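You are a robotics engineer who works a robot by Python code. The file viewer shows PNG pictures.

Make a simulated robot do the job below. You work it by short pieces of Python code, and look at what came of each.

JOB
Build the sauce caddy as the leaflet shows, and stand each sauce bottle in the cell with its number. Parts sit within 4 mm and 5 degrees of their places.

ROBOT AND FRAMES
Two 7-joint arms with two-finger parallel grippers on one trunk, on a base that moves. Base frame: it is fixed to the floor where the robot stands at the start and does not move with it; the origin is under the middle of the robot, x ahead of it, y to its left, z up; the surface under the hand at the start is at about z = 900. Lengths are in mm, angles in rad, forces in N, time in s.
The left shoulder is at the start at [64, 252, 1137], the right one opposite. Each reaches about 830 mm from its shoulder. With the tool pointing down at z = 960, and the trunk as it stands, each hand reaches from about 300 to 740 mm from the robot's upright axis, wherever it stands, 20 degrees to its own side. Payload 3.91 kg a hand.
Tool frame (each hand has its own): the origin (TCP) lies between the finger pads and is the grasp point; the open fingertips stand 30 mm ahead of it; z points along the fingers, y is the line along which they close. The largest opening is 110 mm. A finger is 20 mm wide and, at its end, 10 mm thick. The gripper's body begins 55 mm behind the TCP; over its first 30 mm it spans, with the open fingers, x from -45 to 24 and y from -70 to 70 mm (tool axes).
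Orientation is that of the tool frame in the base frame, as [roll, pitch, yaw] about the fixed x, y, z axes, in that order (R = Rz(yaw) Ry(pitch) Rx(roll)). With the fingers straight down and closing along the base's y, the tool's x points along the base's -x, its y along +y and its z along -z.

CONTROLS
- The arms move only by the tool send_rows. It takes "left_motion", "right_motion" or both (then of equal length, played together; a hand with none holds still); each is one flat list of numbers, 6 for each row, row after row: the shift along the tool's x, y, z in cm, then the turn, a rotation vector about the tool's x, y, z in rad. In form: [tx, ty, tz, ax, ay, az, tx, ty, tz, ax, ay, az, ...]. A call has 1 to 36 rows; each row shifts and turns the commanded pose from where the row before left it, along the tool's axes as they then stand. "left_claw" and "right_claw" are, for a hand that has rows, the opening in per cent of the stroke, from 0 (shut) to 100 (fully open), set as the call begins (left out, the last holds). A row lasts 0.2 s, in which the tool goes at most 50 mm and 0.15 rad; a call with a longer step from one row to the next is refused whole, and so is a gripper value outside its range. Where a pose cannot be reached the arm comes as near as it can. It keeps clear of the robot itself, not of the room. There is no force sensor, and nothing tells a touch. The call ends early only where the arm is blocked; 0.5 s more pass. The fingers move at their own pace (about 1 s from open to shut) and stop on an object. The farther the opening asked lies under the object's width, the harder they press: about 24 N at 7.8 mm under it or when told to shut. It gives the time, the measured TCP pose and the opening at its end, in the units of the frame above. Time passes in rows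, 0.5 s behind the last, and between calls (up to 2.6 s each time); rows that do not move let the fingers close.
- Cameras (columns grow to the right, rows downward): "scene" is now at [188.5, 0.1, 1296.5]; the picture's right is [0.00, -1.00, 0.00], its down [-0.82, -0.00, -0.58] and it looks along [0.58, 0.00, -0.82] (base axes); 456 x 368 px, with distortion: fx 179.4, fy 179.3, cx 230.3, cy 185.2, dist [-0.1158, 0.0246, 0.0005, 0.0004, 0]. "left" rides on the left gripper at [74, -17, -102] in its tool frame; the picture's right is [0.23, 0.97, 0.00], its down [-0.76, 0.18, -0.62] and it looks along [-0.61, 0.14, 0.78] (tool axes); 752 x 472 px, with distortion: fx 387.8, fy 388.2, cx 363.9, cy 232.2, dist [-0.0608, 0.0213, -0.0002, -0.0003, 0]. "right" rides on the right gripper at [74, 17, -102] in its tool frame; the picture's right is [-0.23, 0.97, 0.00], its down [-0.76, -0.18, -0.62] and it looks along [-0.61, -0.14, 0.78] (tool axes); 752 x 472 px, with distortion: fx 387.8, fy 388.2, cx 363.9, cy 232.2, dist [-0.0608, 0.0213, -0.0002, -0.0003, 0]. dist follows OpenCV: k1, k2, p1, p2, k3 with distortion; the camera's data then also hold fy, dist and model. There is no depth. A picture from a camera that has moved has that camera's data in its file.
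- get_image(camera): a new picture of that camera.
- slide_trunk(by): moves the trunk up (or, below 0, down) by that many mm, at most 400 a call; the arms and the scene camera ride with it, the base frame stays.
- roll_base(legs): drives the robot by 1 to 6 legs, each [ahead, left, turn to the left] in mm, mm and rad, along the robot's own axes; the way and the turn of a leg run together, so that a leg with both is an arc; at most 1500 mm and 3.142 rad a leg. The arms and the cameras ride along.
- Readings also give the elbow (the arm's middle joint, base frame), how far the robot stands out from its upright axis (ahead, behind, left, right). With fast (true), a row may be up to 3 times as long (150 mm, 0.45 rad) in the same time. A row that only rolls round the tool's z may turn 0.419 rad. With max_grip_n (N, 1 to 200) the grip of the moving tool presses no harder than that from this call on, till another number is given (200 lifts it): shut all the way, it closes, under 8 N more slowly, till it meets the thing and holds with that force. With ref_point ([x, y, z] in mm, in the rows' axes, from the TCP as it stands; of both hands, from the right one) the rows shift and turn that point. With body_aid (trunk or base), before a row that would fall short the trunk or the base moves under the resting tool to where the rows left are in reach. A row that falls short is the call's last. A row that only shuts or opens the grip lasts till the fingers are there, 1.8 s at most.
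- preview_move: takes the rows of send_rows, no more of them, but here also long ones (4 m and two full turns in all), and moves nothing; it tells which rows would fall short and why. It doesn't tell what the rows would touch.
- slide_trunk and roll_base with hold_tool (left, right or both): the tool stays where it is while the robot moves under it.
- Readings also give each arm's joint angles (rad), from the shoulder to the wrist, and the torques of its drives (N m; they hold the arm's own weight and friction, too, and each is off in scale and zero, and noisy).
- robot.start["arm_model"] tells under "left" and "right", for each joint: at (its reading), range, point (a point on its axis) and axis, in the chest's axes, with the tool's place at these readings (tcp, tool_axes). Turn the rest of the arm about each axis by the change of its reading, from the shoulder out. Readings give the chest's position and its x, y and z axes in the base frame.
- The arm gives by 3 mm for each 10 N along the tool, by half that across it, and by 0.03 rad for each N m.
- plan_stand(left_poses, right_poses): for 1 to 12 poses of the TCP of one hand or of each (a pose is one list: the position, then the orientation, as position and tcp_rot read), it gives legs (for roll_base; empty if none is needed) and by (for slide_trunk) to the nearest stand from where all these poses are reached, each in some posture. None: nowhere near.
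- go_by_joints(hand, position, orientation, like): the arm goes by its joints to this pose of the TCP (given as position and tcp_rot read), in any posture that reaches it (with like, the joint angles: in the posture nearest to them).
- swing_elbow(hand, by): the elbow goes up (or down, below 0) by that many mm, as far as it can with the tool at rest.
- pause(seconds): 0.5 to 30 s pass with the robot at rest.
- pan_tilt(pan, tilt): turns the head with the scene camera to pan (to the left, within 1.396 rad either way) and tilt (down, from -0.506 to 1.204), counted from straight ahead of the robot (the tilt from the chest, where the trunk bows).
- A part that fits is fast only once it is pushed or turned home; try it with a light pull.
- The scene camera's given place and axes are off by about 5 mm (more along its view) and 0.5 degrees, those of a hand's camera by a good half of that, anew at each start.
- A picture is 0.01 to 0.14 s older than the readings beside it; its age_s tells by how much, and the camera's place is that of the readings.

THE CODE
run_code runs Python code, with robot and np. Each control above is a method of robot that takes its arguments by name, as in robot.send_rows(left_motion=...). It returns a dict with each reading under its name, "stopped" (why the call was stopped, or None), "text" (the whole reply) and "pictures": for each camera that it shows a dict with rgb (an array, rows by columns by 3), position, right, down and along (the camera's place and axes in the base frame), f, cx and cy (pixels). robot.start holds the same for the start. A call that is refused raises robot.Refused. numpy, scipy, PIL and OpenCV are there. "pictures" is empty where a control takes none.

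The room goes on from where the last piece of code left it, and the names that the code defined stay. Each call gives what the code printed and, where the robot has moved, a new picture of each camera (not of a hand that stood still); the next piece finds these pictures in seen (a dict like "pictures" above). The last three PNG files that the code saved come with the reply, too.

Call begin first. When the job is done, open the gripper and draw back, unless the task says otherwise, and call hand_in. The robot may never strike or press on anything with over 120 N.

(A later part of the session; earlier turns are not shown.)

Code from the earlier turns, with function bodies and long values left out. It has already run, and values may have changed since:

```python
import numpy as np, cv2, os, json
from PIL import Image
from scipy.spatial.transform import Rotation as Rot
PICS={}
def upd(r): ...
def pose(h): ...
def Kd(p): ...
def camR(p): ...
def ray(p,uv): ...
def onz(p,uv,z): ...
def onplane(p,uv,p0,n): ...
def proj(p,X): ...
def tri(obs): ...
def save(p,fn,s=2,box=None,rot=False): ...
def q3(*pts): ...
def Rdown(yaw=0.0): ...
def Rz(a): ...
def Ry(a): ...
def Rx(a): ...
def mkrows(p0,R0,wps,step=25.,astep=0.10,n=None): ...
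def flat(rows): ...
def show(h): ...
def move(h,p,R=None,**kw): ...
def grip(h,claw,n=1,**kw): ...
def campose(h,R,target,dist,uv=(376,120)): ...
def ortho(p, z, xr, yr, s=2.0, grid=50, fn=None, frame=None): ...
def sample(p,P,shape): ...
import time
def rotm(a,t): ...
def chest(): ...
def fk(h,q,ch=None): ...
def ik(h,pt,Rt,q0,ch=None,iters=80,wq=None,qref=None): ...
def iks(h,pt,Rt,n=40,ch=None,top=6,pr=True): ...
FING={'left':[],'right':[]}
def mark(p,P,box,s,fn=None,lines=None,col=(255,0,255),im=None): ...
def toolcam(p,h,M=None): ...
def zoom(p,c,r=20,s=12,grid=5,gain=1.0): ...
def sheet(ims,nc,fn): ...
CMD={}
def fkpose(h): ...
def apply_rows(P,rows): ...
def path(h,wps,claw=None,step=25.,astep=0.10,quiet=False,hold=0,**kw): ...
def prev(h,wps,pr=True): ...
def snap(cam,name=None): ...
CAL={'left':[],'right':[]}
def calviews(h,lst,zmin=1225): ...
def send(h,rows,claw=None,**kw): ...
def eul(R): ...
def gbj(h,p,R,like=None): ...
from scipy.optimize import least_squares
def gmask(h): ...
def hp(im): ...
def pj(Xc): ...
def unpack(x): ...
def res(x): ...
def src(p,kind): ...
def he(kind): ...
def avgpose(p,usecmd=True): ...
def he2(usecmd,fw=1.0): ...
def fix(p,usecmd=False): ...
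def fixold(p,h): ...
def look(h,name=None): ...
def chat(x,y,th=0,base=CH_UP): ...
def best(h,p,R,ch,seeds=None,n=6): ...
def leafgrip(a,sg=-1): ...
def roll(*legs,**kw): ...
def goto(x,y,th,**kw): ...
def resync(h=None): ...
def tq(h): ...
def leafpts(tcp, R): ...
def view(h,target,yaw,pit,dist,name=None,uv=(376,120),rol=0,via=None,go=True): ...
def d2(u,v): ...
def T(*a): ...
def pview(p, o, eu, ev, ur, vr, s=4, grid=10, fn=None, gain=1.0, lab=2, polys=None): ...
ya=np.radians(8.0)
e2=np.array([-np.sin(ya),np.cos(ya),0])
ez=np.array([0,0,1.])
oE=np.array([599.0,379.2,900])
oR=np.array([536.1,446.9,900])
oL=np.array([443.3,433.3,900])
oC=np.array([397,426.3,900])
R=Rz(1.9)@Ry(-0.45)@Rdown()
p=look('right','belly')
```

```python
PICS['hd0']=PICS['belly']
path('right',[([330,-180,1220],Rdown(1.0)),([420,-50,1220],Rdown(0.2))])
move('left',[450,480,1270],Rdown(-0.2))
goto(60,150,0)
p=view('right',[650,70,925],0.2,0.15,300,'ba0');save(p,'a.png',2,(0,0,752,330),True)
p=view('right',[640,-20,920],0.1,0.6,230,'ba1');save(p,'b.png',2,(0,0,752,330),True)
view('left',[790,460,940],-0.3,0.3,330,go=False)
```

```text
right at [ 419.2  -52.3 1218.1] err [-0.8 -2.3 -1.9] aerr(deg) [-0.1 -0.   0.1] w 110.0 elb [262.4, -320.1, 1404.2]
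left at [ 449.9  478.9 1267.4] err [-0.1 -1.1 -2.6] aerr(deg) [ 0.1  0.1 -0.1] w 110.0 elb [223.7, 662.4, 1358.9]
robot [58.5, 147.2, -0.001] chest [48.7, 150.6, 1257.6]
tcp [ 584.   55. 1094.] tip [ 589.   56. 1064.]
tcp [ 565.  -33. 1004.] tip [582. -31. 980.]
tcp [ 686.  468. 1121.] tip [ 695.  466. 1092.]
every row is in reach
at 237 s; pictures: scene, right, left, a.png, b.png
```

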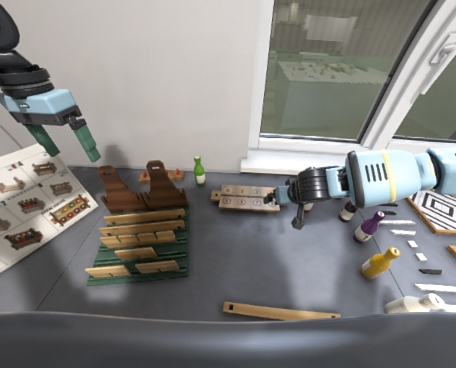

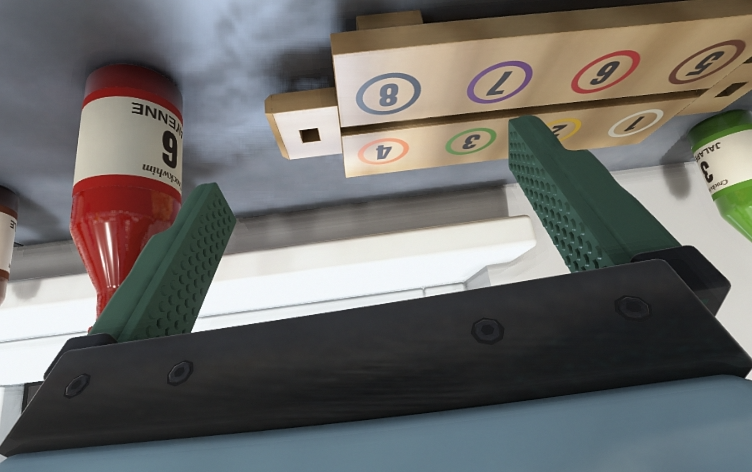

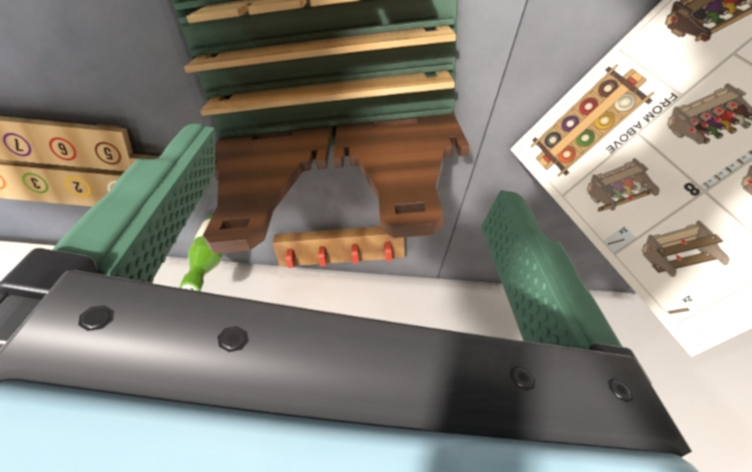

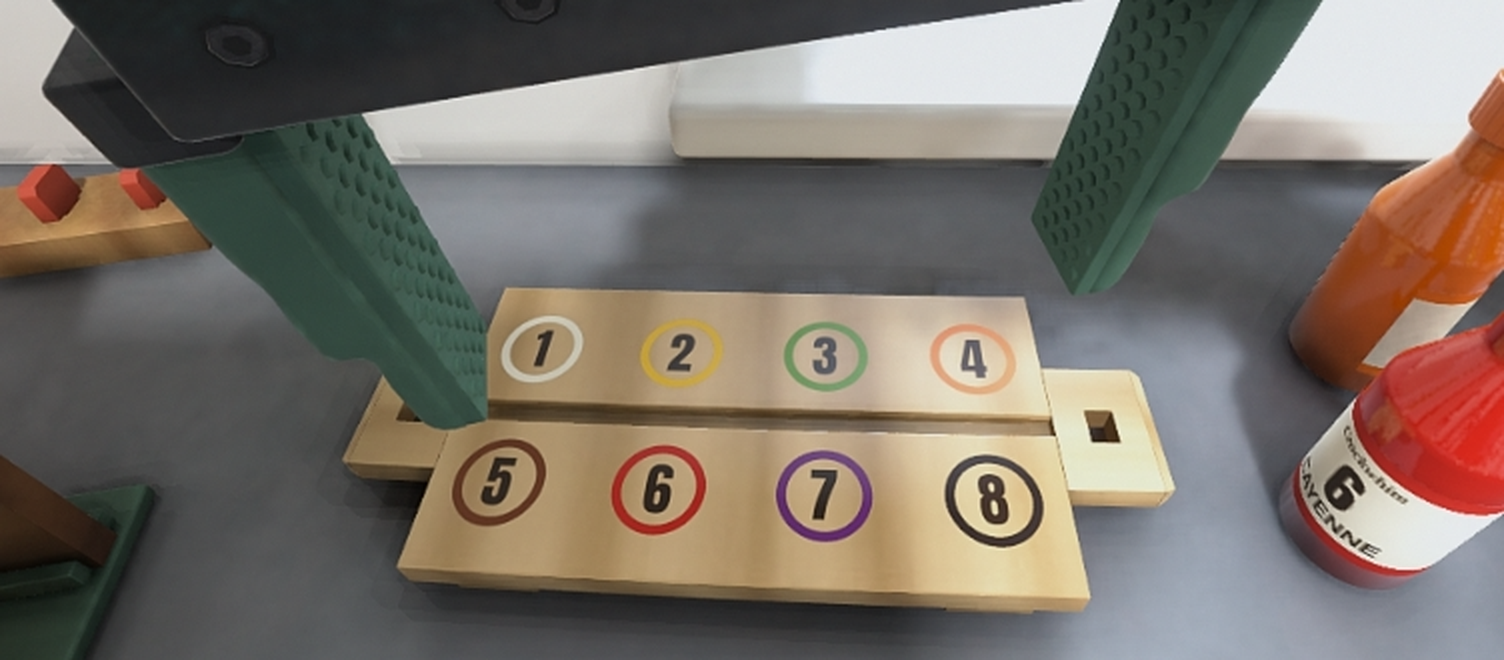

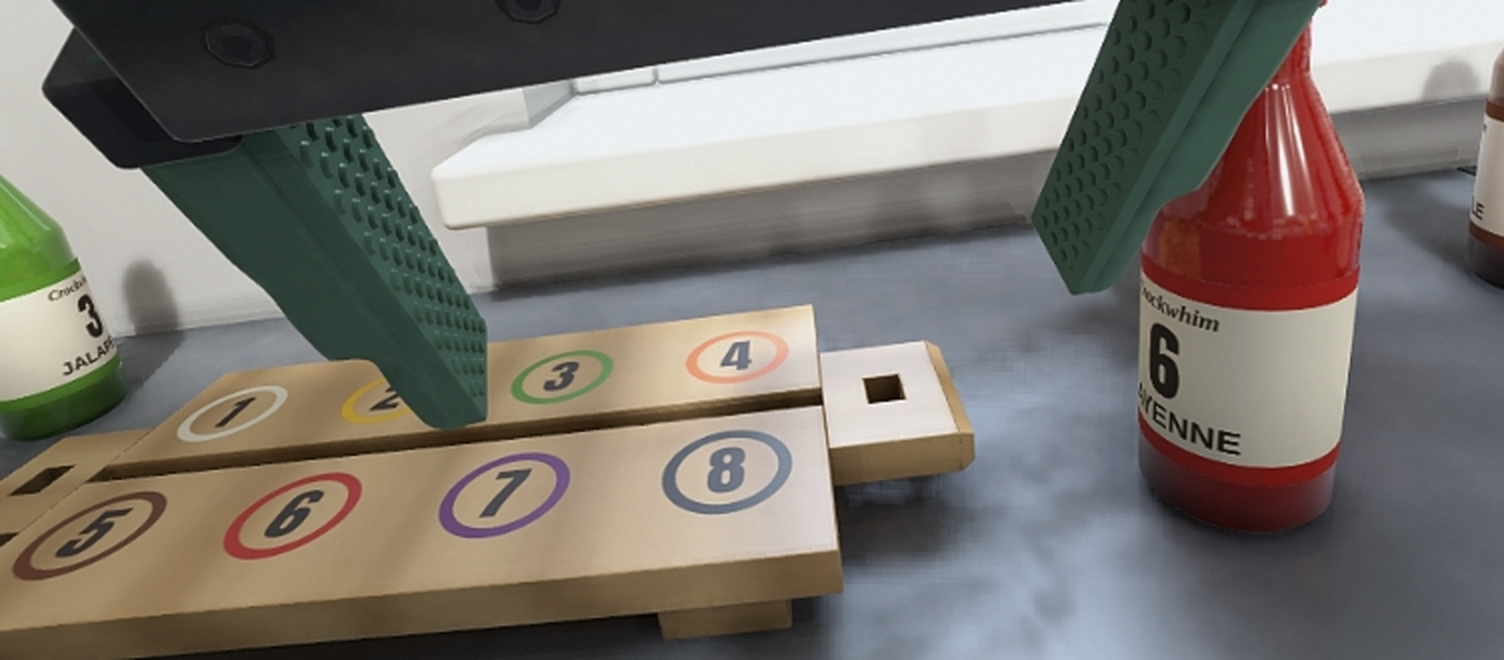

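```python
R_=CMD['right'][1];path('right',[(CMD['right'][0]+[-50,20,60],R_),([450,-50,1200],Rdown(0.1))])
print('front right top');A=T('ba0',(1089,597),'ba1',(837,549))
print('back right top');B=T('ba0',(1025,297),'ba1',(811,305))
print('front right bottom');T('ba0',(1082,611),'ba1',(842,592))
print('groove front right');T('ba0',(1056,435),'ba1',(824,406))
print('hole');T('ba0',(1112,410),'ba1',(896,373))
p=PICS['ba0']
print(onz(p,[d2(397,568),d2(506,288),d2(1089,597),d2(1025,297)],925))
yb=np.radians(-4.4);b1=np.array([np.cos(yb),np.sin(yb),0]);b2=np.array([-np.sin(yb),np.cos(yb),0])
ob=onz(p,[d2(397,568),d2(506,288),d2(1089,597),d2(1025,297)],925).mean(0);print(ob)
sheet([pview(PICS[k],ob,-b2,b1,(-160,160),(-70,70),4.7) for k in ('ba0','ba1')],1,'a.png')
pview(PICS['ba1'],ob-61.5*b1-[0,0,25],-b2,ez,(-60,160),(-10,40),7,5,'b.png',lab=4);
```

```text
right at [ 450.6  -49.9 1199.6] err [ 0.6  0.1 -0.4] aerr(deg) [-0.1  0.2  0.1] w 110.0 elb [286.5, -310.3, 1402.4]
front right top
[582.  -35.5 922.4] [[0.0, -0.0], [-0.1, 0.0]]
back right top
[703.5 -45.7 922.5] [[0.5, -0.3], [-0.5, 0.4]]
front right bottom
[581.4 -35.5 911.2] [[0.4, -0.3], [-0.6, 0.5]]
groove front right
[639.2 -41.  921.4] [[0.4, -0.2], [-0.4, 0.4]]
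hole
[647.  -64.  923.4] [[0.4, -0.2], [-0.5, 0.4]]
[[598.72153896 189.05389898 925.        ]
 [719.75078624 179.08254747 925.        ]
 [581.1722632  -34.587235   925.        ]
 [701.73731636 -45.199824   925.        ]]
[650.34547619  72.08734686 925.        ]
at 240 s; pictures: scene, right, a.png, b.png
```

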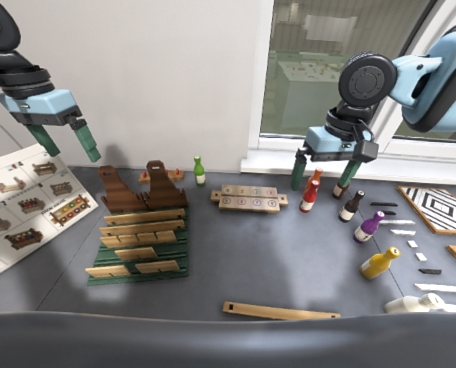

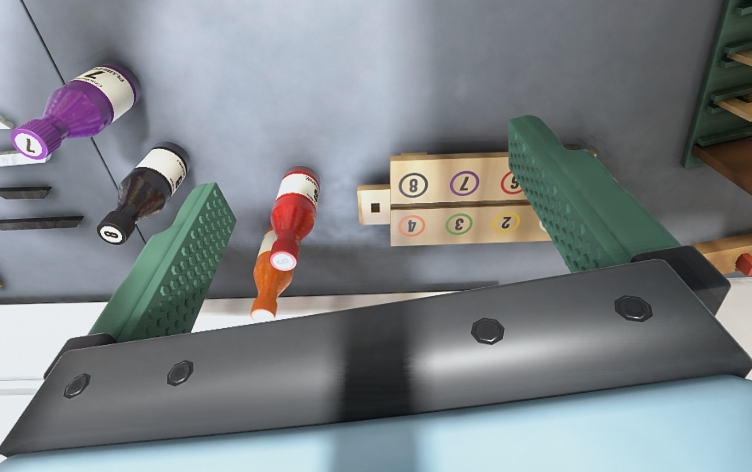

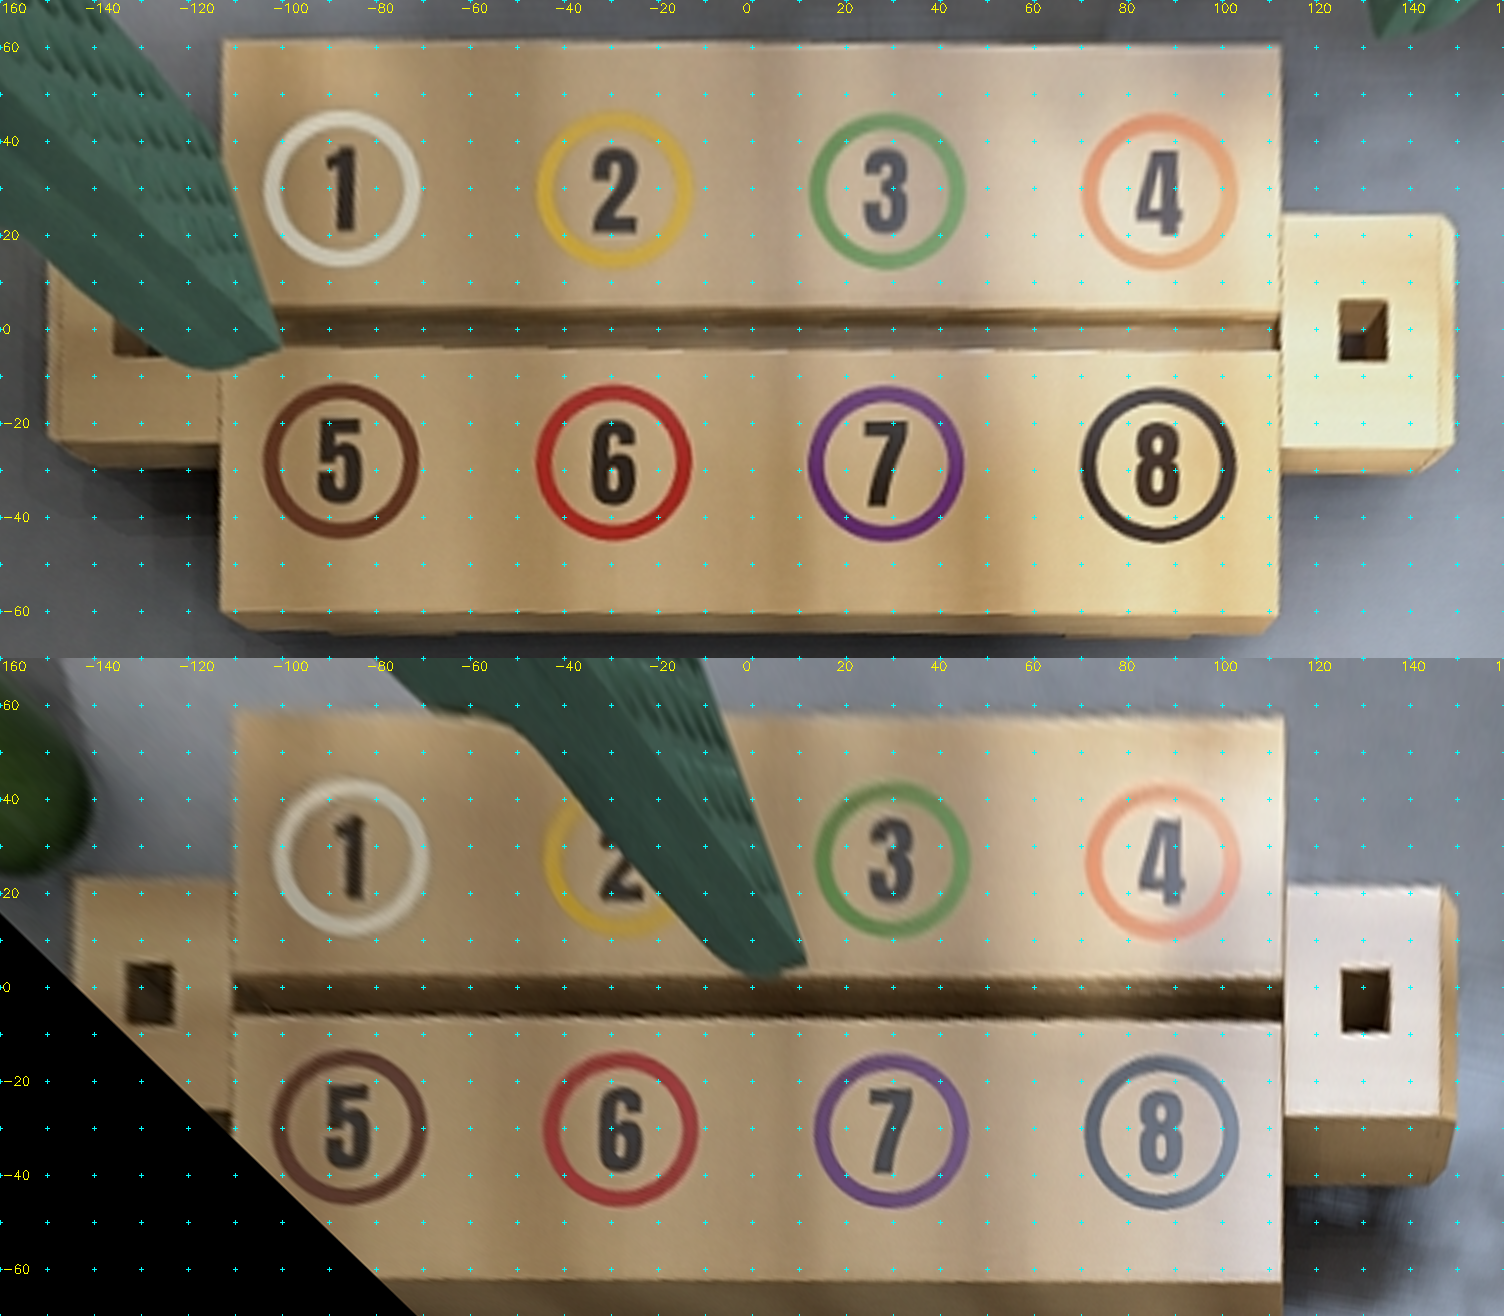

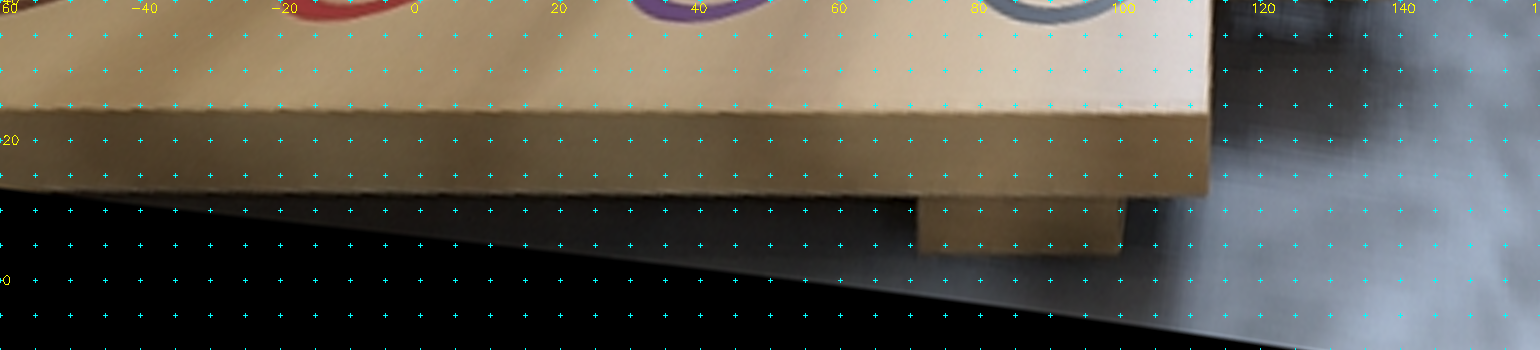

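```python
class Model:
    def __init__(s): s.E=[];s.F=[]
    def face(s,loops,edges=True):
        L=[np.array(l,float) for l in loops];s.F.append(L)
        if edges:
            for l in L:
                for i in range(len(l)): s.E.append((l[i],l[(i+1)%len(l)]))
    def prism(s,loops,f,a0,a1):
        # f(u,v,a)->xyz
        for a in (a0,a1): s.face([[f(u,v,a) for u,v in l] for l in loops])
        for l in loops:
            for i in range(len(l)):
                (u,v),(u2,v2)=l[i],l[(i+1)%len(l)]
                s.face([[f(u,v,a0),f(u2,v2,a0),f(u2,v2,a1),f(u,v,a1)]],False);s.E.append((np.array(f(u,v,a0),float),np.array(f(u,v,a1),float)))
        return s
    def box(s,x0,x1,y0,y1,z0,z1,edges=True):
        n=len(s.E);s.prism([[(x0,y0),(x1,y0),(x1,y1),(x0,y1)]],lambda u,v,a:(u,v,a),z0,z1)
        if not edges: del s.E[n:]
        return s
def rect(x0,x1,y0,y1): return [(x0,y0),(x1,y0),(x1,y1),(x0,y1)]
def occluded(c,X,M):
    # c, X in the model's frame
    occ=np.zeros(len(X),bool);D=X-c;L=np.linalg.norm(D,axis=1)
    for loops in M.F:
        l=loops[0];n=np.cross(l-l.mean(0),np.roll(l,-1,0)-l.mean(0)).sum(0);nn=np.linalg.norm(n)
        if nn<1e-6: continue
        n/=nn;den=D@n;den[np.abs(den)<1e-9]=1e-9;t=((l[0]-c)@n)/den
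        k=np.where((t>0)&((1-t)*L>0.3)&~occ)[0]
        if not len(k): continue
        Q=c+D[k]*t[k,None];ax=[i for i in range(3) if i!=np.argmax(np.abs(n))];x=Q[:,ax[0],None];y=Q[:,ax[1],None];cnt=np.zeros(len(k),int)
        for l in loops:
            a=l[:,ax];b=np.roll(a,-1,0);dy=b[:,1]-a[:,1];dy[dy==0]=1e-12
            cnt+=(((a[:,1]>y)!=(b[:,1]>y))&(x<(b[:,0]-a[:,0])*(y-a[:,1])/dy+a[:,0])).sum(1)
        occ[k[cnt%2==1]]=True
    return occ
def fingers(w,m=1.0):
    M=Model()
    for s in (-1,1):
        a=w/2+0.9-m;M.prism([[(s*a,30+m),(s*(a+10+2*m),30+m),(s*(a+11+2*m),5+m),(s*(a+17+2*m),3+m),(s*(a+19+2*m),-45),(s*(a+25),-45),(s*(a+25),-60),(s*a,-60)]],lambda u,v,x:(x,u,v),-10.5-m,10.5+m)
    return M
def handbody():
    return Model().box(-45,25,-70,70,-85,-54).box(-35,35,-58,58,-120,-85).box(-40,40,-40,40,-230,-120).box(48,100,-42,42,-135,-80)
BODYMASK={}
for h,pl in (('right',[(0,440),(40,365),(60,342),(655,254),(675,255),(752,365),(752,472),(0,472)]),('left',[(0,355),(62,265),(80,265),(636,350),(700,450),(700,472),(0,472)])):
    m=np.ones((472,752),np.uint8);cv2.fillPoly(m,[np.array(pl)],0);BODYMASK[h]=m
def pj2(p,X):
    K,d=Kd(p);Xc=(X-p['position'])@camR(p);z=np.maximum(Xc[:,2],1e-3);x=Xc[:,0]/z;y=Xc[:,1]/z;r2=np.minimum(x*x+y*y,4);f=1+d[0]*r2+d[1]*r2*r2
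    return np.c_[K[0,0]*(x*f+2*d[2]*x*y+d[3]*(r2+2*x*x))+K[0,2],K[1,1]*(y*f+d[2]*(r2+2*y*y)+2*d[3]*x*y)+K[1,2]]
def inv(Tm): return (-Tm[1].T@Tm[0],Tm[1].T)
def mul(A,B): return (A[0]+A[1]@B[0],A[1]@B[1])
def app(A,X): return np.array(X,float)@A[1].T+A[0]
def occluders(p):
    O=[]
    if p.get('cam') in ('left','right'):
        h=p['cam'];O.append((fingers(p['w'][h]),p['tool']));o='left' if h=='right' else 'right'
        O+=[(fingers(p['w'][o],2),p['poses'][o]),(handbody(),p['poses'][o])]
    return O
def vis_samples(p,M,Tm,others=(),px=5):
    Xs=[];Ts=[];Ei=[]
    for i,(a,b) in enumerate(M.E):
        uv=pj2(p,app(Tm,[a,b]));L=min(np.linalg.norm(uv[1]-uv[0]),1500)
        if L<4: continue
        n=max(1,int(L/px));m=min(2.5/L,0.5);t=m+(1-2*m)*(np.arange(n)+0.5)/n
        Xs.append(a+(b-a)*t[:,None]);Ts.append(np.tile((b-a)/np.linalg.norm(b-a),(n,1)));Ei.append(np.full(n,i))
    if not Xs: return np.zeros((0,3)),np.zeros((0,3)),np.zeros(0,int)
    X=np.vstack(Xs);Tn=np.vstack(Ts);Ei=np.concatenate(Ei);Xw=app(Tm,X);uv=pj2(p,Xw);H,Wd=p['rgb'].shape[:2]
    ok=(uv[:,0]>3)&(uv[:,0]<Wd-4)&(uv[:,1]>3)&(uv[:,1]<H-4)&((Xw-p['position'])@p['along']>20)
    if p.get('cam') in BODYMASK: ok[ok]=BODYMASK[p['cam']][uv[ok,1].astype(int),uv[ok,0].astype(int)]>0
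    for Mo,To in [(M,Tm)]+list(others)+occluders(p):
        k=np.where(ok)[0]
        if len(k): Ti=inv(To);ok[k[occluded(app(Ti,p['position']),app(Ti,Xw[k]),Mo)]]=False
    return X[ok],Tn[ok],Ei[ok]
def measure(p,M,Tm,others,Rr,sel=None,gmin=0.035):
    X,Tn,Ei=vis_samples(p,M,Tm,others)
    if len(X)==0: return None
    uv=pj2(p,app(Tm,X));t=pj2(p,app(Tm,X+0.5*Tn))-uv;t/=np.linalg.norm(t,axis=1,keepdims=True);n=np.c_[-t[:,1],t[:,0]]
    # distance to the nearest other near-parallel edge
    d=uv[None]-uv[:,None];dn=np.einsum('ijk,ik->ij',d,n);dt=np.einsum('ijk,ik->ij',d,t)
    near=(np.abs(dt)<3.5)&(Ei[None]!=Ei[:,None])&(np.abs(t@t.T)>0.8)&(np.abs(dn)>0.3)
    lo=np.where(near&(dn<0),dn,-99).max(1);hi=np.where(near&(dn>0),dn,99).min(1)
    if 'lg' not in p: p['lg']=cv2.GaussianBlur(np.sqrt(p['rgb'].astype(np.float32)/255+0.02),(0,0),0.5)
    s=np.arange(-Rr-1,Rr+1.01,0.25);pr=0
    for o in (-2,-1,0,1,2):
        q=(uv+o*t)[:,None]+s[None,:,None]*n[:,None];pr=pr+cv2.remap(p['lg'],q[...,0].astype(np.float32),q[...,1].astype(np.float32),cv2.INTER_CUBIC)/5
    g=np.linalg.norm(pr[:,4:]-pr[:,:-4],axis=2);s=s[2:-2]
    pk=np.zeros_like(g,bool);pk[:,1:-1]=(g[:,1:-1]>=g[:,:-2])&(g[:,1:-1]>g[:,2:])
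    lim=(s[None]>lo[:,None]*0.5)&(s[None]<hi[:,None]*0.5) if Rr<=3 else True
    sc=np.sqrt(g)*pk*lim*np.exp(-0.5*(s/(0.8*Rr))**2);j=np.clip(sc.argmax(1),1,len(s)-2);i=np.arange(len(j));gm=g[i,j]
    off=s[j]+0.25*np.clip(0.5*(g[i,j-1]-g[i,j+1])/(g[i,j-1]-2*gm+g[i,j+1]-1e-9),-1,1)
    ms=3.5 if p.get('cam')=='left' else 2.2
    ok=(sc.max(1)>0)&(gm>gmin*(0.5 if p.get('cam')=='left' else 1))&(lo<-ms)&(hi>ms)
    if sel is not None: ok&=sel(X)
    w=np.sqrt(np.minimum(gm/(0.06 if p.get('cam')=='left' else 0.12),1))*(0.7 if p.get('cam')=='left' else 1)
    return dict(X=X[ok],n=n[ok],q=(uv+off[:,None]*n)[ok],w=w[ok],E=Ei[ok],off=off[ok])
def dpose(Tm,x,c=None):
    # x: shift and turn (rad*100) in the model's own axes, about its point c
    c=np.zeros(3) if c is None else np.array(c,float);dR=Rot.from_rotvec(np.array(x[3:6])/100).as_matrix()
    return mul(Tm,(np.array(x[:3])+c-dR@c,dR))
def dcam(p,x):
    q=dict(p);Rc=Rot.from_rotvec(x[3:]).as_matrix()@camR(p);q.update(position=p['position']+x[:3],right=Rc[:,0],down=Rc[:,1],along=Rc[:,2]);return q
def fit(ps,M,T0,sig=(5,5,5,5,5,5),others=(),rng=(8,5,3,2,2),c=None,sel=None,camsig=(0.35,0.0008),pr=True):
    ps=list(ps);sig=np.maximum(np.array(sig,float),1e-3);nv=len(ps);cs=np.repeat(camsig,3)+1e-9;x=np.zeros(6+6*nv)
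    for p in ps:
        if 'lg' not in p: p['lg']=cv2.GaussianBlur(np.sqrt(p['rgb'].astype(np.float32)/255+0.02),(0,0),0.5)
    for Rr in rng:
        Tm=dpose(T0,x[:6]*sig,c);ms=[measure(dcam(p,x[6+6*i:12+6*i]*cs),M,Tm,others,Rr,sel) for i,p in enumerate(ps)];fs=max(0.35,Rr/5)
        def raw(x):
            Tm=dpose(T0,x[:6]*sig,c)
            return [((pj2(dcam(p,x[6+6*i:12+6*i]*cs),app(Tm,m['X']))-m['q'])*m['n']).sum(1) for i,(p,m) in enumerate(zip(ps,ms)) if m is not None]
        Wt=np.concatenate([m['w'] for m in ms if m is not None])
        def f(x):
            r=np.concatenate(raw(x));return np.r_[Wt*np.sign(r)*fs*np.sqrt(np.log1p((r/fs)**2))/0.8,x]
        so=least_squares(f,x,method='lm',max_nfev=25*len(x));x=so.x
    Tm=dpose(T0,x[:6]*sig,c);rs=raw(x);sd=np.sqrt(np.diag(np.linalg.inv(so.jac.T@so.jac)))[:6]*sig
    fit.ps=[dcam(p,x[6+6*i:12+6*i]*cs) for i,p in enumerate(ps)];fit.ms=ms;fit.rs=rs;fit.d=x[:6]*sig;fit.sd=sd
    if pr: print('fit n',[len(r) for r in rs],'med',[round(float(np.median(np.abs(r))),2) if len(r) else None for r in rs],'d',fit.d.round(2),'sd',sd.round(2))
    return Tm
def draw(p,items,box=None,s=None,fn=None,rot=True,gain=1.0,size=(1400,900)):
    cols=[(255,0,255),(0,255,0),(0,255,255),(255,255,0),(255,80,0)];U=[]
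    for k,(M,Tm) in enumerate(items):
        X,_,_=vis_samples(p,M,Tm,[it for j,it in enumerate(items) if j!=k],px=2.5);U.append(pj2(p,app(Tm,X)) if len(X) else np.zeros((0,2)))
    if box is None:
        a=U[0] if len(U[0]) else np.array([[0,0],[752,472.]]);box=np.r_[np.maximum(a.min(0)-12,0),np.minimum(a.max(0)+12,p['rgb'].shape[1::-1])].astype(int)
    box=np.array(box).astype(int);s=s or min(size[0]/(box[2]-box[0]),size[1]/(box[3]-box[1]),12)
    im=cv2.resize(np.ascontiguousarray(p['rgb'][box[1]:box[3],box[0]:box[2]]),None,fx=s,fy=s,interpolation=cv2.INTER_CUBIC)
    if gain!=1: im=(255*(im/255.)**(1/gain)).astype(np.uint8)
    for k,u in enumerate(U):
        for a in (u-box[:2]+0.5)*s-0.5: cv2.circle(im,(int(a[0]*16),int(a[1]*16)),14,cols[k%5],-1,cv2.LINE_AA,4)
    if rot and p.get('cam')!='scene': im=np.ascontiguousarray(im[::-1,::-1])
    if fn: Image.fromarray(im).save(fn)
    return im
def ypr(Tm): return 'p '+str(Tm[0].round(2))+' rpy(deg) '+str(Rot.from_matrix(Tm[1]).as_euler('xyz',degrees=True).round(2))
def mkbase(hx=61,hy=113.5,z0=10,z1=22,tw=24.7,tl=151,ch=3,g=4.5,h0=125.3,h1=136,hw=6.6):
    M=Model()
    M.prism([[(-hx,z0),(hx,z0),(hx,z1),(g,z1),(g,z1-6),(-g,z1-6),(-g,z1),(-hx,z1)]],lambda u,v,a:(u,a,v),-hy,hy)
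    for s in (-1,1):
        n=len(M.E);M.prism([rect(-tw,tw,s*hy,s*(tl-ch)),rect(-hw,hw,s*h0,s*h1)],lambda u,v,a:(u,v,a),z0,z1)
        M.E=M.E[:n]+[e for e in M.E[n:] if not (abs(abs(e[0][1])-hy)<.01 and abs(abs(e[1][1])-hy)<.01) and not (abs(abs(e[0][1])-tl+ch)<.01 and abs(abs(e[1][1])-tl+ch)<.01)]
    M.E=[e for e in M.E if not (abs(abs(e[0][1])-hy)<.01 and abs(abs(e[1][1])-hy)<.01 and min(abs(e[0][0]),abs(e[1][0]))<tw and e[0][2]==e[1][2])]
    for s in (-1,1):
        for t in (-1,1): M.E.append((np.array([t*tw,s*hy,z1]),np.array([t*hx,s*hy,z1])))
    return M
MB=mkbase()
TB=(np.array([651.3,72,900.5]),Rz(np.radians(-4.6)))
t0=time.time();TB=fit([PICS['ba0'],PICS['ba1']],MB,TB,(3,3,3,0.3,0.3,3));print(ypr(TB),time.time()-t0)
draw(fit.ps[0],[(MB,TB)],fn='a.png');draw(fit.ps[1],[(MB,TB)],fn='b.png');
def edge_report(M,minn=3):
    for m,r in zip([m for m in fit.ms if m is not None],fit.rs):
        for e in np.unique(m['E']):
            k=m['E']==e
            if k.sum()>=minn: print(M.E[e][0],M.E[e][1],k.sum(),np.round(-np.median(r[k]),2),m['n'][k].mean(0).round(1))
        print()
edge_report(MB)
```

```text
fit n [276, 276] med [0.13, 0.11] d [ 0.06  0.58  0.66  0.14 -0.19 -0.  ] sd [0.32 0.31 0.3  0.12 0.13 0.11]
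p [651.41  72.57 901.16] rpy(deg) [ 0.08 -0.11 -4.6 ] 0.41642165184020996
[ -61.  -113.5   10. ] [-61.  113.5  10. ] 67 -0.03 [-0.  1.]
[  61.  -113.5   22. ] [ 61.  113.5  22. ] 52 0.1 [-0.  1.]
[ -61.  -113.5   22. ] [-61.  113.5  22. ] 69 0.04 [-0.  1.]
[ -24.7 -148.    10. ] [ -24.7 -113.5   10. ] 8 -0.16 [-0.  1.]
[  24.7 -113.5   22. ] [  24.7 -148.    22. ] 8 -0.18 [ 0. -1.]
[ -24.7 -148.    22. ] [ -24.7 -113.5   22. ] 10 -0.62 [-0.  1.]
[  -6.6 -125.3   22. ] [   6.6 -125.3   22. ] 3 1.16 [-1.   0.2]
[   6.6 -136.    22. ] [  -6.6 -136.    22. ] 3 -0.48 [ 1.  -0.3]
[-24.7 148.   10. ] [-24.7 113.5  10. ] 7 0.12 [ 0.1 -1. ]
[-24.7 148.   22. ] [-24.7 113.5  22. ] 8 0.22 [ 0.1 -1. ]
[ -24.7 -113.5   22. ] [ -61.  -113.5   22. ] 11 0.1 [ 1.  -0.2]
[  24.7 -113.5   22. ] [  61.  -113.5   22. ] 7 -0.1 [-1.   0.2]
[-24.7 113.5  22. ] [-61.  113.5  22. ] 10 -0.06 [0.9 0.4]
[ 24.7 113.5  22. ] [ 61.  113.5  22. ] 3 0.34 [-0.9 -0.4]

[ -61.  -113.5   10. ] [  61.  -113.5   10. ] 5 -0.43 [-1.   0.1]
[ -61.  -113.5   10. ] [-61.  113.5  10. ] 64 0.02 [0.1 1. ]
[  61.  -113.5   22. ] [ 61.  113.5  22. ] 37 -0.09 [0.1 1. ]
[ -61.  -113.5   22. ] [-61.  113.5  22. ] 83 -0.02 [0.1 1. ]
[ -24.7 -148.    10. ] [ -24.7 -113.5   10. ] 13 0.05 [0.1 1. ]
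[  24.7 -113.5   22. ] [  24.7 -148.    22. ] 10 -0.05 [-0.1 -1. ]
[ -24.7 -148.    22. ] [ -24.7 -113.5   22. ] 13 -0.29 [0.1 1. ]
[   6.6 -125.3   22. ] [   6.6 -136.    22. ] 3 -0.06 [-0.1 -1. ]
[  -6.6 -136.    22. ] [  -6.6 -125.3   22. ] 3 -0.1 [0.1 1. ]
[ 24.7 113.5  22. ] [ 24.7 148.   22. ] 9 0.31 [0.1 1. ]
[ -6.6 125.3  22. ] [  6.6 125.3  22. ] 3 -0.62 [-0.6 -0.8]
[  6.6 125.3  22. ] [  6.6 136.   22. ] 3 0.08 [0.1 1. ]
[  6.6 136.   22. ] [ -6.6 136.   22. ] 3 0.13 [0.6 0.8]
[ -6.6 136.   22. ] [ -6.6 125.3  22. ] 3 0.09 [-0.1 -1. ]
[ -24.7 -113.5   22. ] [ -61.  -113.5   22. ] 3 -0.07 [ 1.  -0.1]
[  24.7 -113.5   22. ] [  61.  -113.5   22. ] 4 0.27 [-1.   0.1]
[ 24.7 113.5  22. ] [ 61.  113.5  22. ] 8 0.24 [-0.6 -0.8]
at 240 s; pictures: a.png, b.png
```

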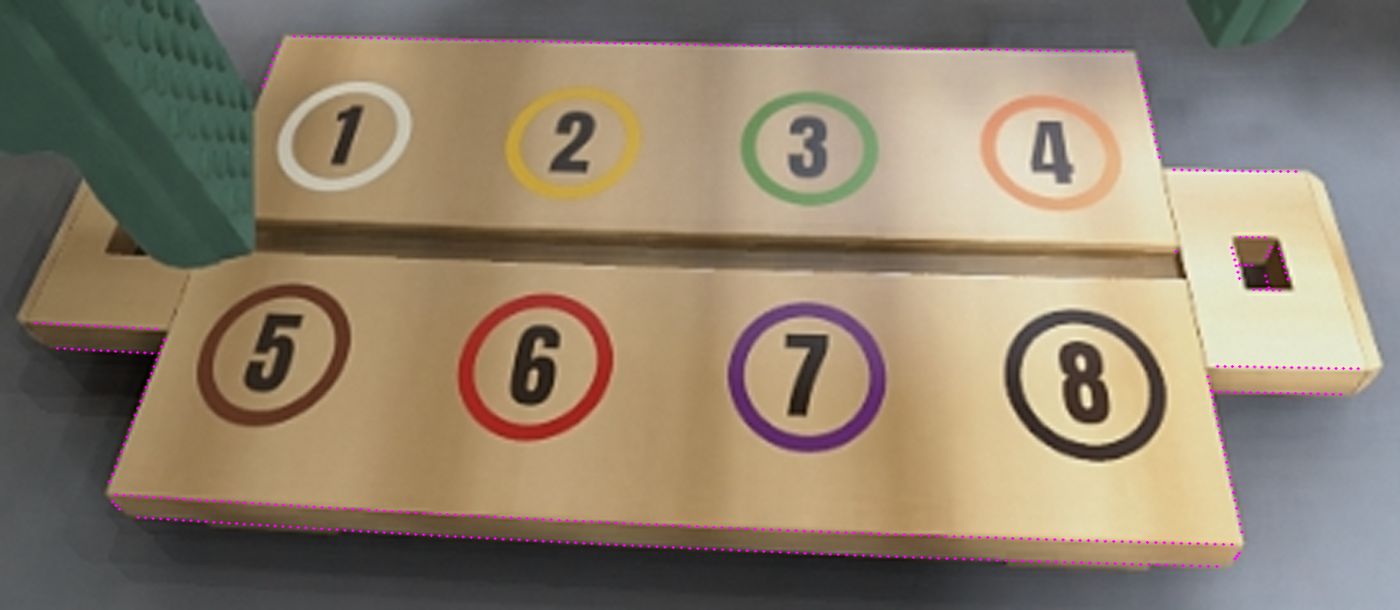

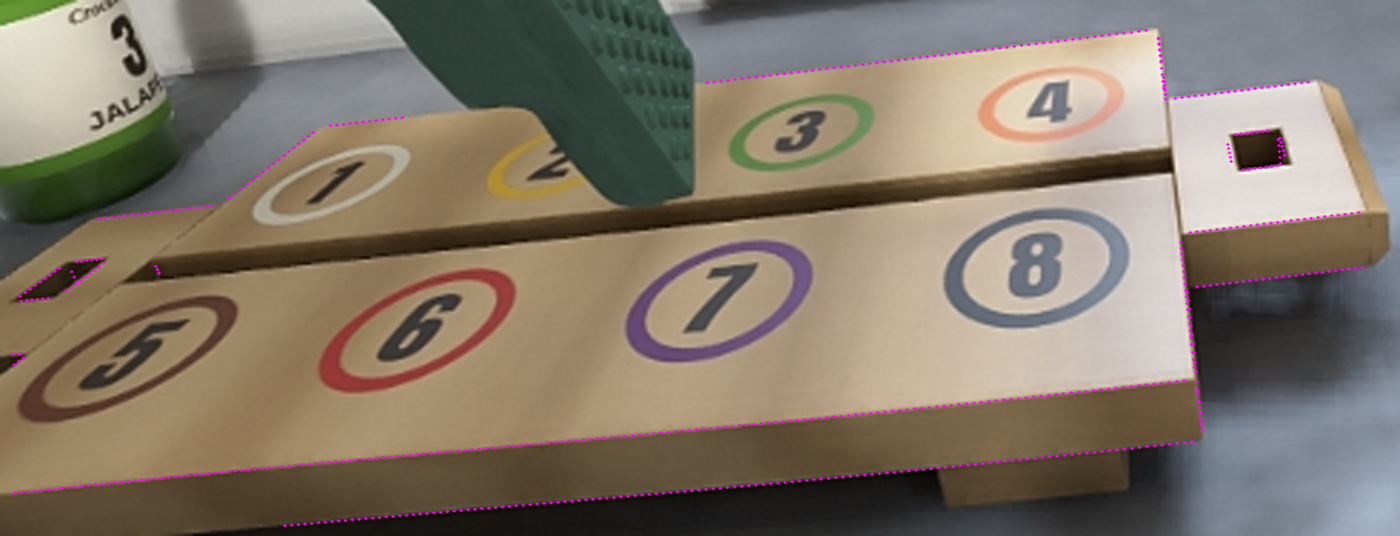

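```python
def mkbase(hx=61,hy=113.5,z0=12,z1=24,tw=24.8,tl=151,ch=3,g=4.5,h0=126,h1=136.2,hw=6.5,rings=True):
    M=Model()
    M.prism([[(-hx,z0),(hx,z0),(hx,z1),(g,z1),(3.4,z1-2),(3.4,z1-6),(-3.4,z1-6),(-3.4,z1-2),(-g,z1),(-hx,z1)]],lambda u,v,a:(u,a,v),-hy,hy)
    M.E=[e for e in M.E if not (min(abs(e[0][0]),abs(e[1][0]))<tw and (e[0][1]==e[1][1] or e[0][2]<z1)) and not (e[0][0]==-e[1][0] and e[0][1]==e[1][1])]
    for s in (-1,1):
        n=len(M.E);M.prism([rect(-tw,tw,s*hy,s*(tl-ch)),rect(-hw,hw,s*h0,s*h1)],lambda u,v,a:(u,v,a),z0,z1)
        M.E=M.E[:n]+[e for e in M.E[n:] if not (abs(abs(e[0][1])-hy)<.01 and abs(abs(e[1][1])-hy)<.01) and not (abs(abs(e[0][1])-tl+ch)<.01 and abs(abs(e[1][1])-tl+ch)<.01) and not (max(abs(e[0][0]),abs(e[1][0]))<7 and min(e[0][2],e[1][2])<z1)]
        M.box(-tw+ch,tw-ch,s*(tl-ch),s*tl,z0+2,z1-2,False)
        for t in (-1,1):
            for z in (z0,z1): M.E.append((np.array([t*tw,s*hy,z]),np.array([t*hx,s*hy,z])))
    if rings:
        for cx in (-29.3,29.3):
            for cy in (-87.6,-29.2,29.2,87.6):
                a=np.arange(17)*np.pi/8;P=np.c_[cx+16.75*np.cos(a),cy+16.75*np.sin(a),np.full(17,z1)]
                M.E+=[(P[i],P[i+1]) for i in range(16)]
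    return M
MB=mkbase();TB=fit([PICS['ba0'],PICS['ba1']],MB,(TB[0]-[0,0,2],Rz(np.radians(-4.6))),(3,3,3,0.01,0.01,3),rng=(3,2,2));print(ypr(TB));TB_ORIG=TB
a=np.arange(32)*np.pi/16
pl=[rect(-113.5,113.5,-61,61),rect(126,136.2,-6.5,6.5),rect(113.5,151,-24.8,24.8),rect(-113.5,113.5,-4.5,4.5)]+[np.c_[cy+16.6*np.cos(a),cx+16.6*np.sin(a)] for cx in (-29.3,29.3) for cy in (29.2,87.6)]
sheet([pview(p,app(TB,[0,0,24]),-TB[1][:,1],TB[1][:,0],(5,160),(-50,15),9.5,5,polys=pl) for p in fit.ps],1,'a.png')
O=lambda k:fixold(PICS[k],'right')
sv1=O('sv1');b2=O('b2_right');fr=fixold(FING['right'][4],'right');b1=O('b1_right');st=O('start_right')
BOT={}
for n,obs in {8:[(sv1,(205,56)),(b2,(227,176)),(fr,(306,170))],6:[(sv1,(380,76)),(b2,(356,189)),(fr,(445,183))],4:[(sv1,(354,160)),(b2,(338,243)),(fr,(417,241))],5:[(sv1,(236,179)),(b2,(247,255)),(fr,(317,254))],
              7:[(b2,(176,108)),(fr,(260,93)),(st,(100,264))],2:[(st,(36,137)),(fix(CAL['right'][0]) ,None)],3:[(b2,(691,223)),(fixold(PICS['sv3'],'left'),(595,143)),(fixold(PICS['sv2'],'left'),(432,236))]}.items():
    if n==2: continue
    X,e=tri(obs);BOT[n]=X;print(n,X.round(1),e)
zc=np.mean([b[2] for b in BOT.values()])
BOT[2]=onz(st,[(36,137)],zc)[0];BOT[1]=onz(b1,[(124,126)],zc)[0];print(BOT[2],BOT[1])
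```

```text
fit n [517, 584] med [0.17, 0.16] d [-0.31 -0.06  0.19  0.   -0.   -0.12] sd [0.27 0.29 0.29 0.01 0.01 0.08]
p [651.1   72.54 899.35] rpy(deg) [ 0.   -0.   -4.67]
8 [ 555.5 -284.9 1039.9] [[0.9, 0.5], [-1.2, 0.2], [0.6, -0.6]]
6 [ 607.3 -142.5 1037.6] [[0.9, 0.4], [-0.9, -0.1], [0.2, -0.2]]
4 [ 682.2 -184.4 1039.1] [[0.9, 0.3], [-0.8, -0.4], [0.1, 0.2]]
5 [ 675.4 -310.5 1038.9] [[0.5, 0.1], [-0.6, -0.6], [0.2, 0.5]]
7 [ 468.7 -303.  1036.9] [[-0.1, -0.0], [0.4, 0.4], [-0.4, -0.3]]
3 [ 753.   277.9 1042.1] [[0.4, 1.2], [-0.5, -1.2], [-0.6, -0.4]]
[ 349.52926218 -266.40663206 1039.08147366] [ 238.7049127  -282.71058819 1039.08147366]
at 240 s; pictures: a.png
```

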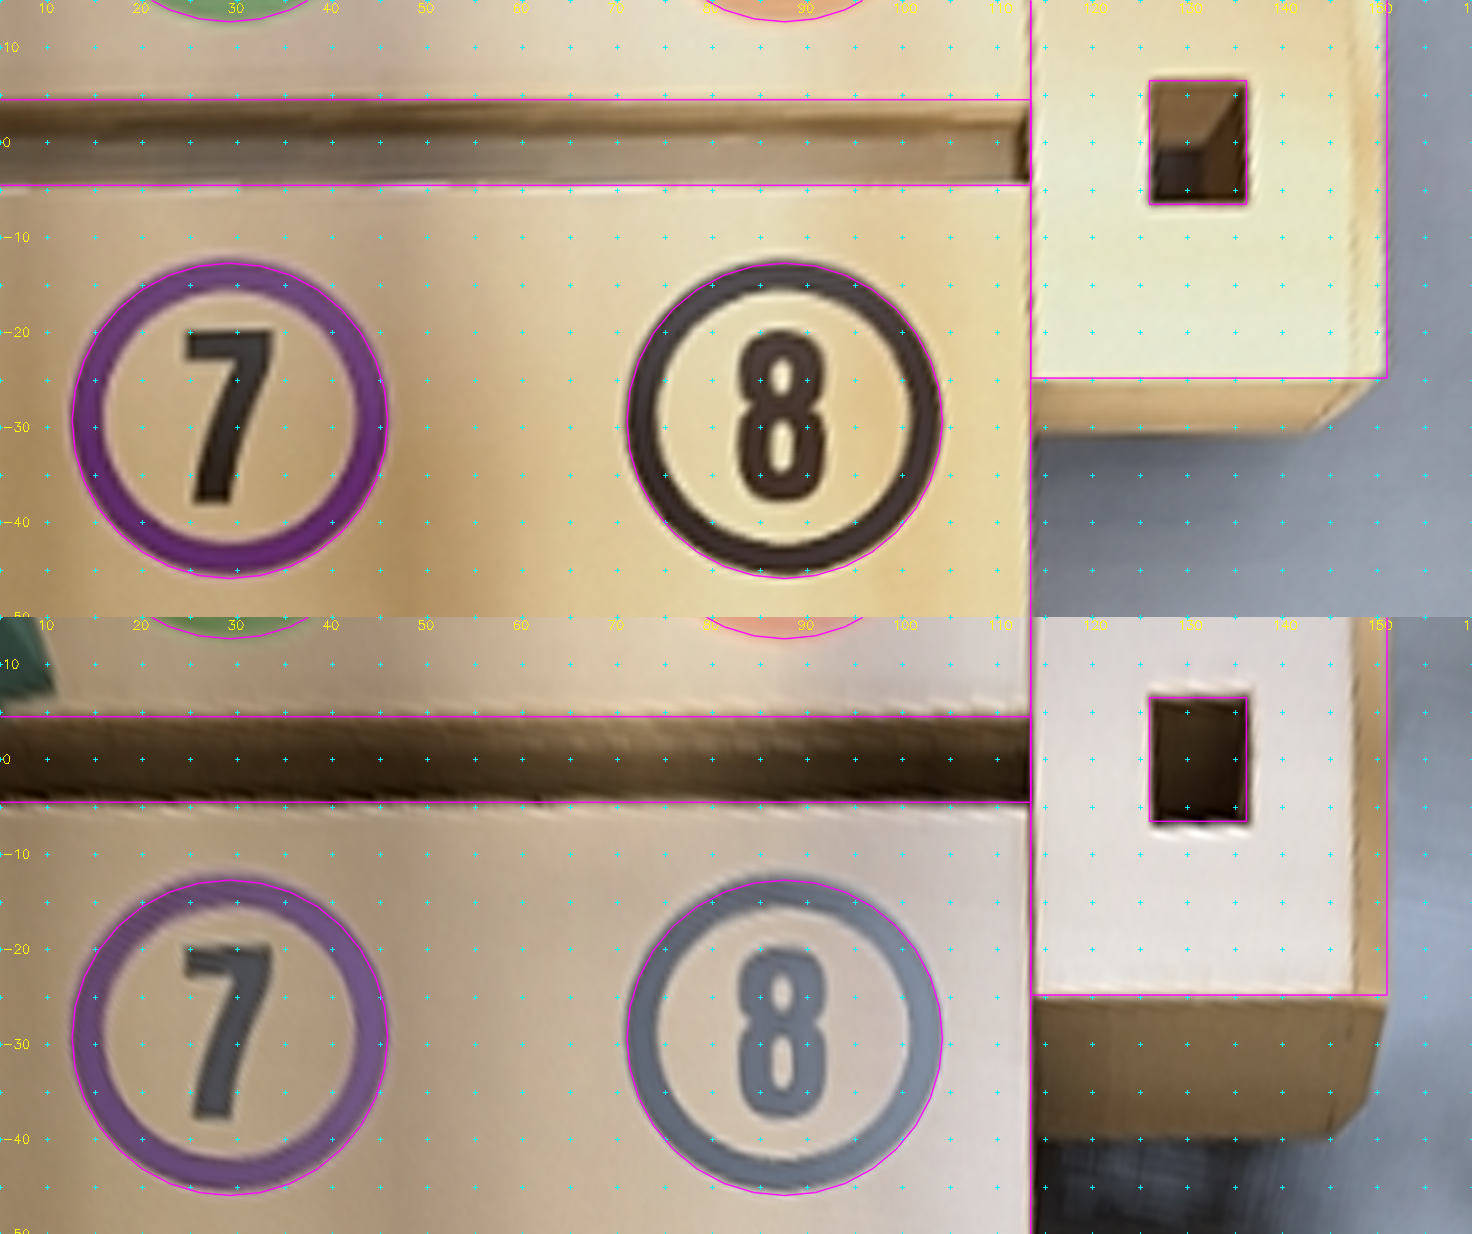

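```python
move('left',[450,300,1230],Rdown(),claw=25)
move('left',[420,230,1130],Rdown(),hold=1)
p=view('right',[420,230,1220],1.45,1.0,360,'hand0',uv=(376,110))
t,R=CMD['left']
if p:
    pview(p,t,R[:,0],-R[:,2],(-100,130),(-40,260),3.5,10,'a.png')
    save(p,'b.png',2,(0,0,752,330),True)
```

```text
left at [ 452.2  300.7 1229.8] err [ 2.2  0.7 -0.2] aerr(deg) [ 0.2 -0.1  0.1] w 27.0 elb [321.4, 578.5, 1384.9]
left at [ 421.   229.2 1128.5] err [ 1.  -0.8 -1.5] aerr(deg) [ 0.2 -0.1  0.1] w 27.0 elb [364.1, 527.8, 1352.7]
tcp [ 393.    3. 1299.] tip [ 396.   28. 1283.]
at 248 s; pictures: scene, right, left, a.png, b.png
```

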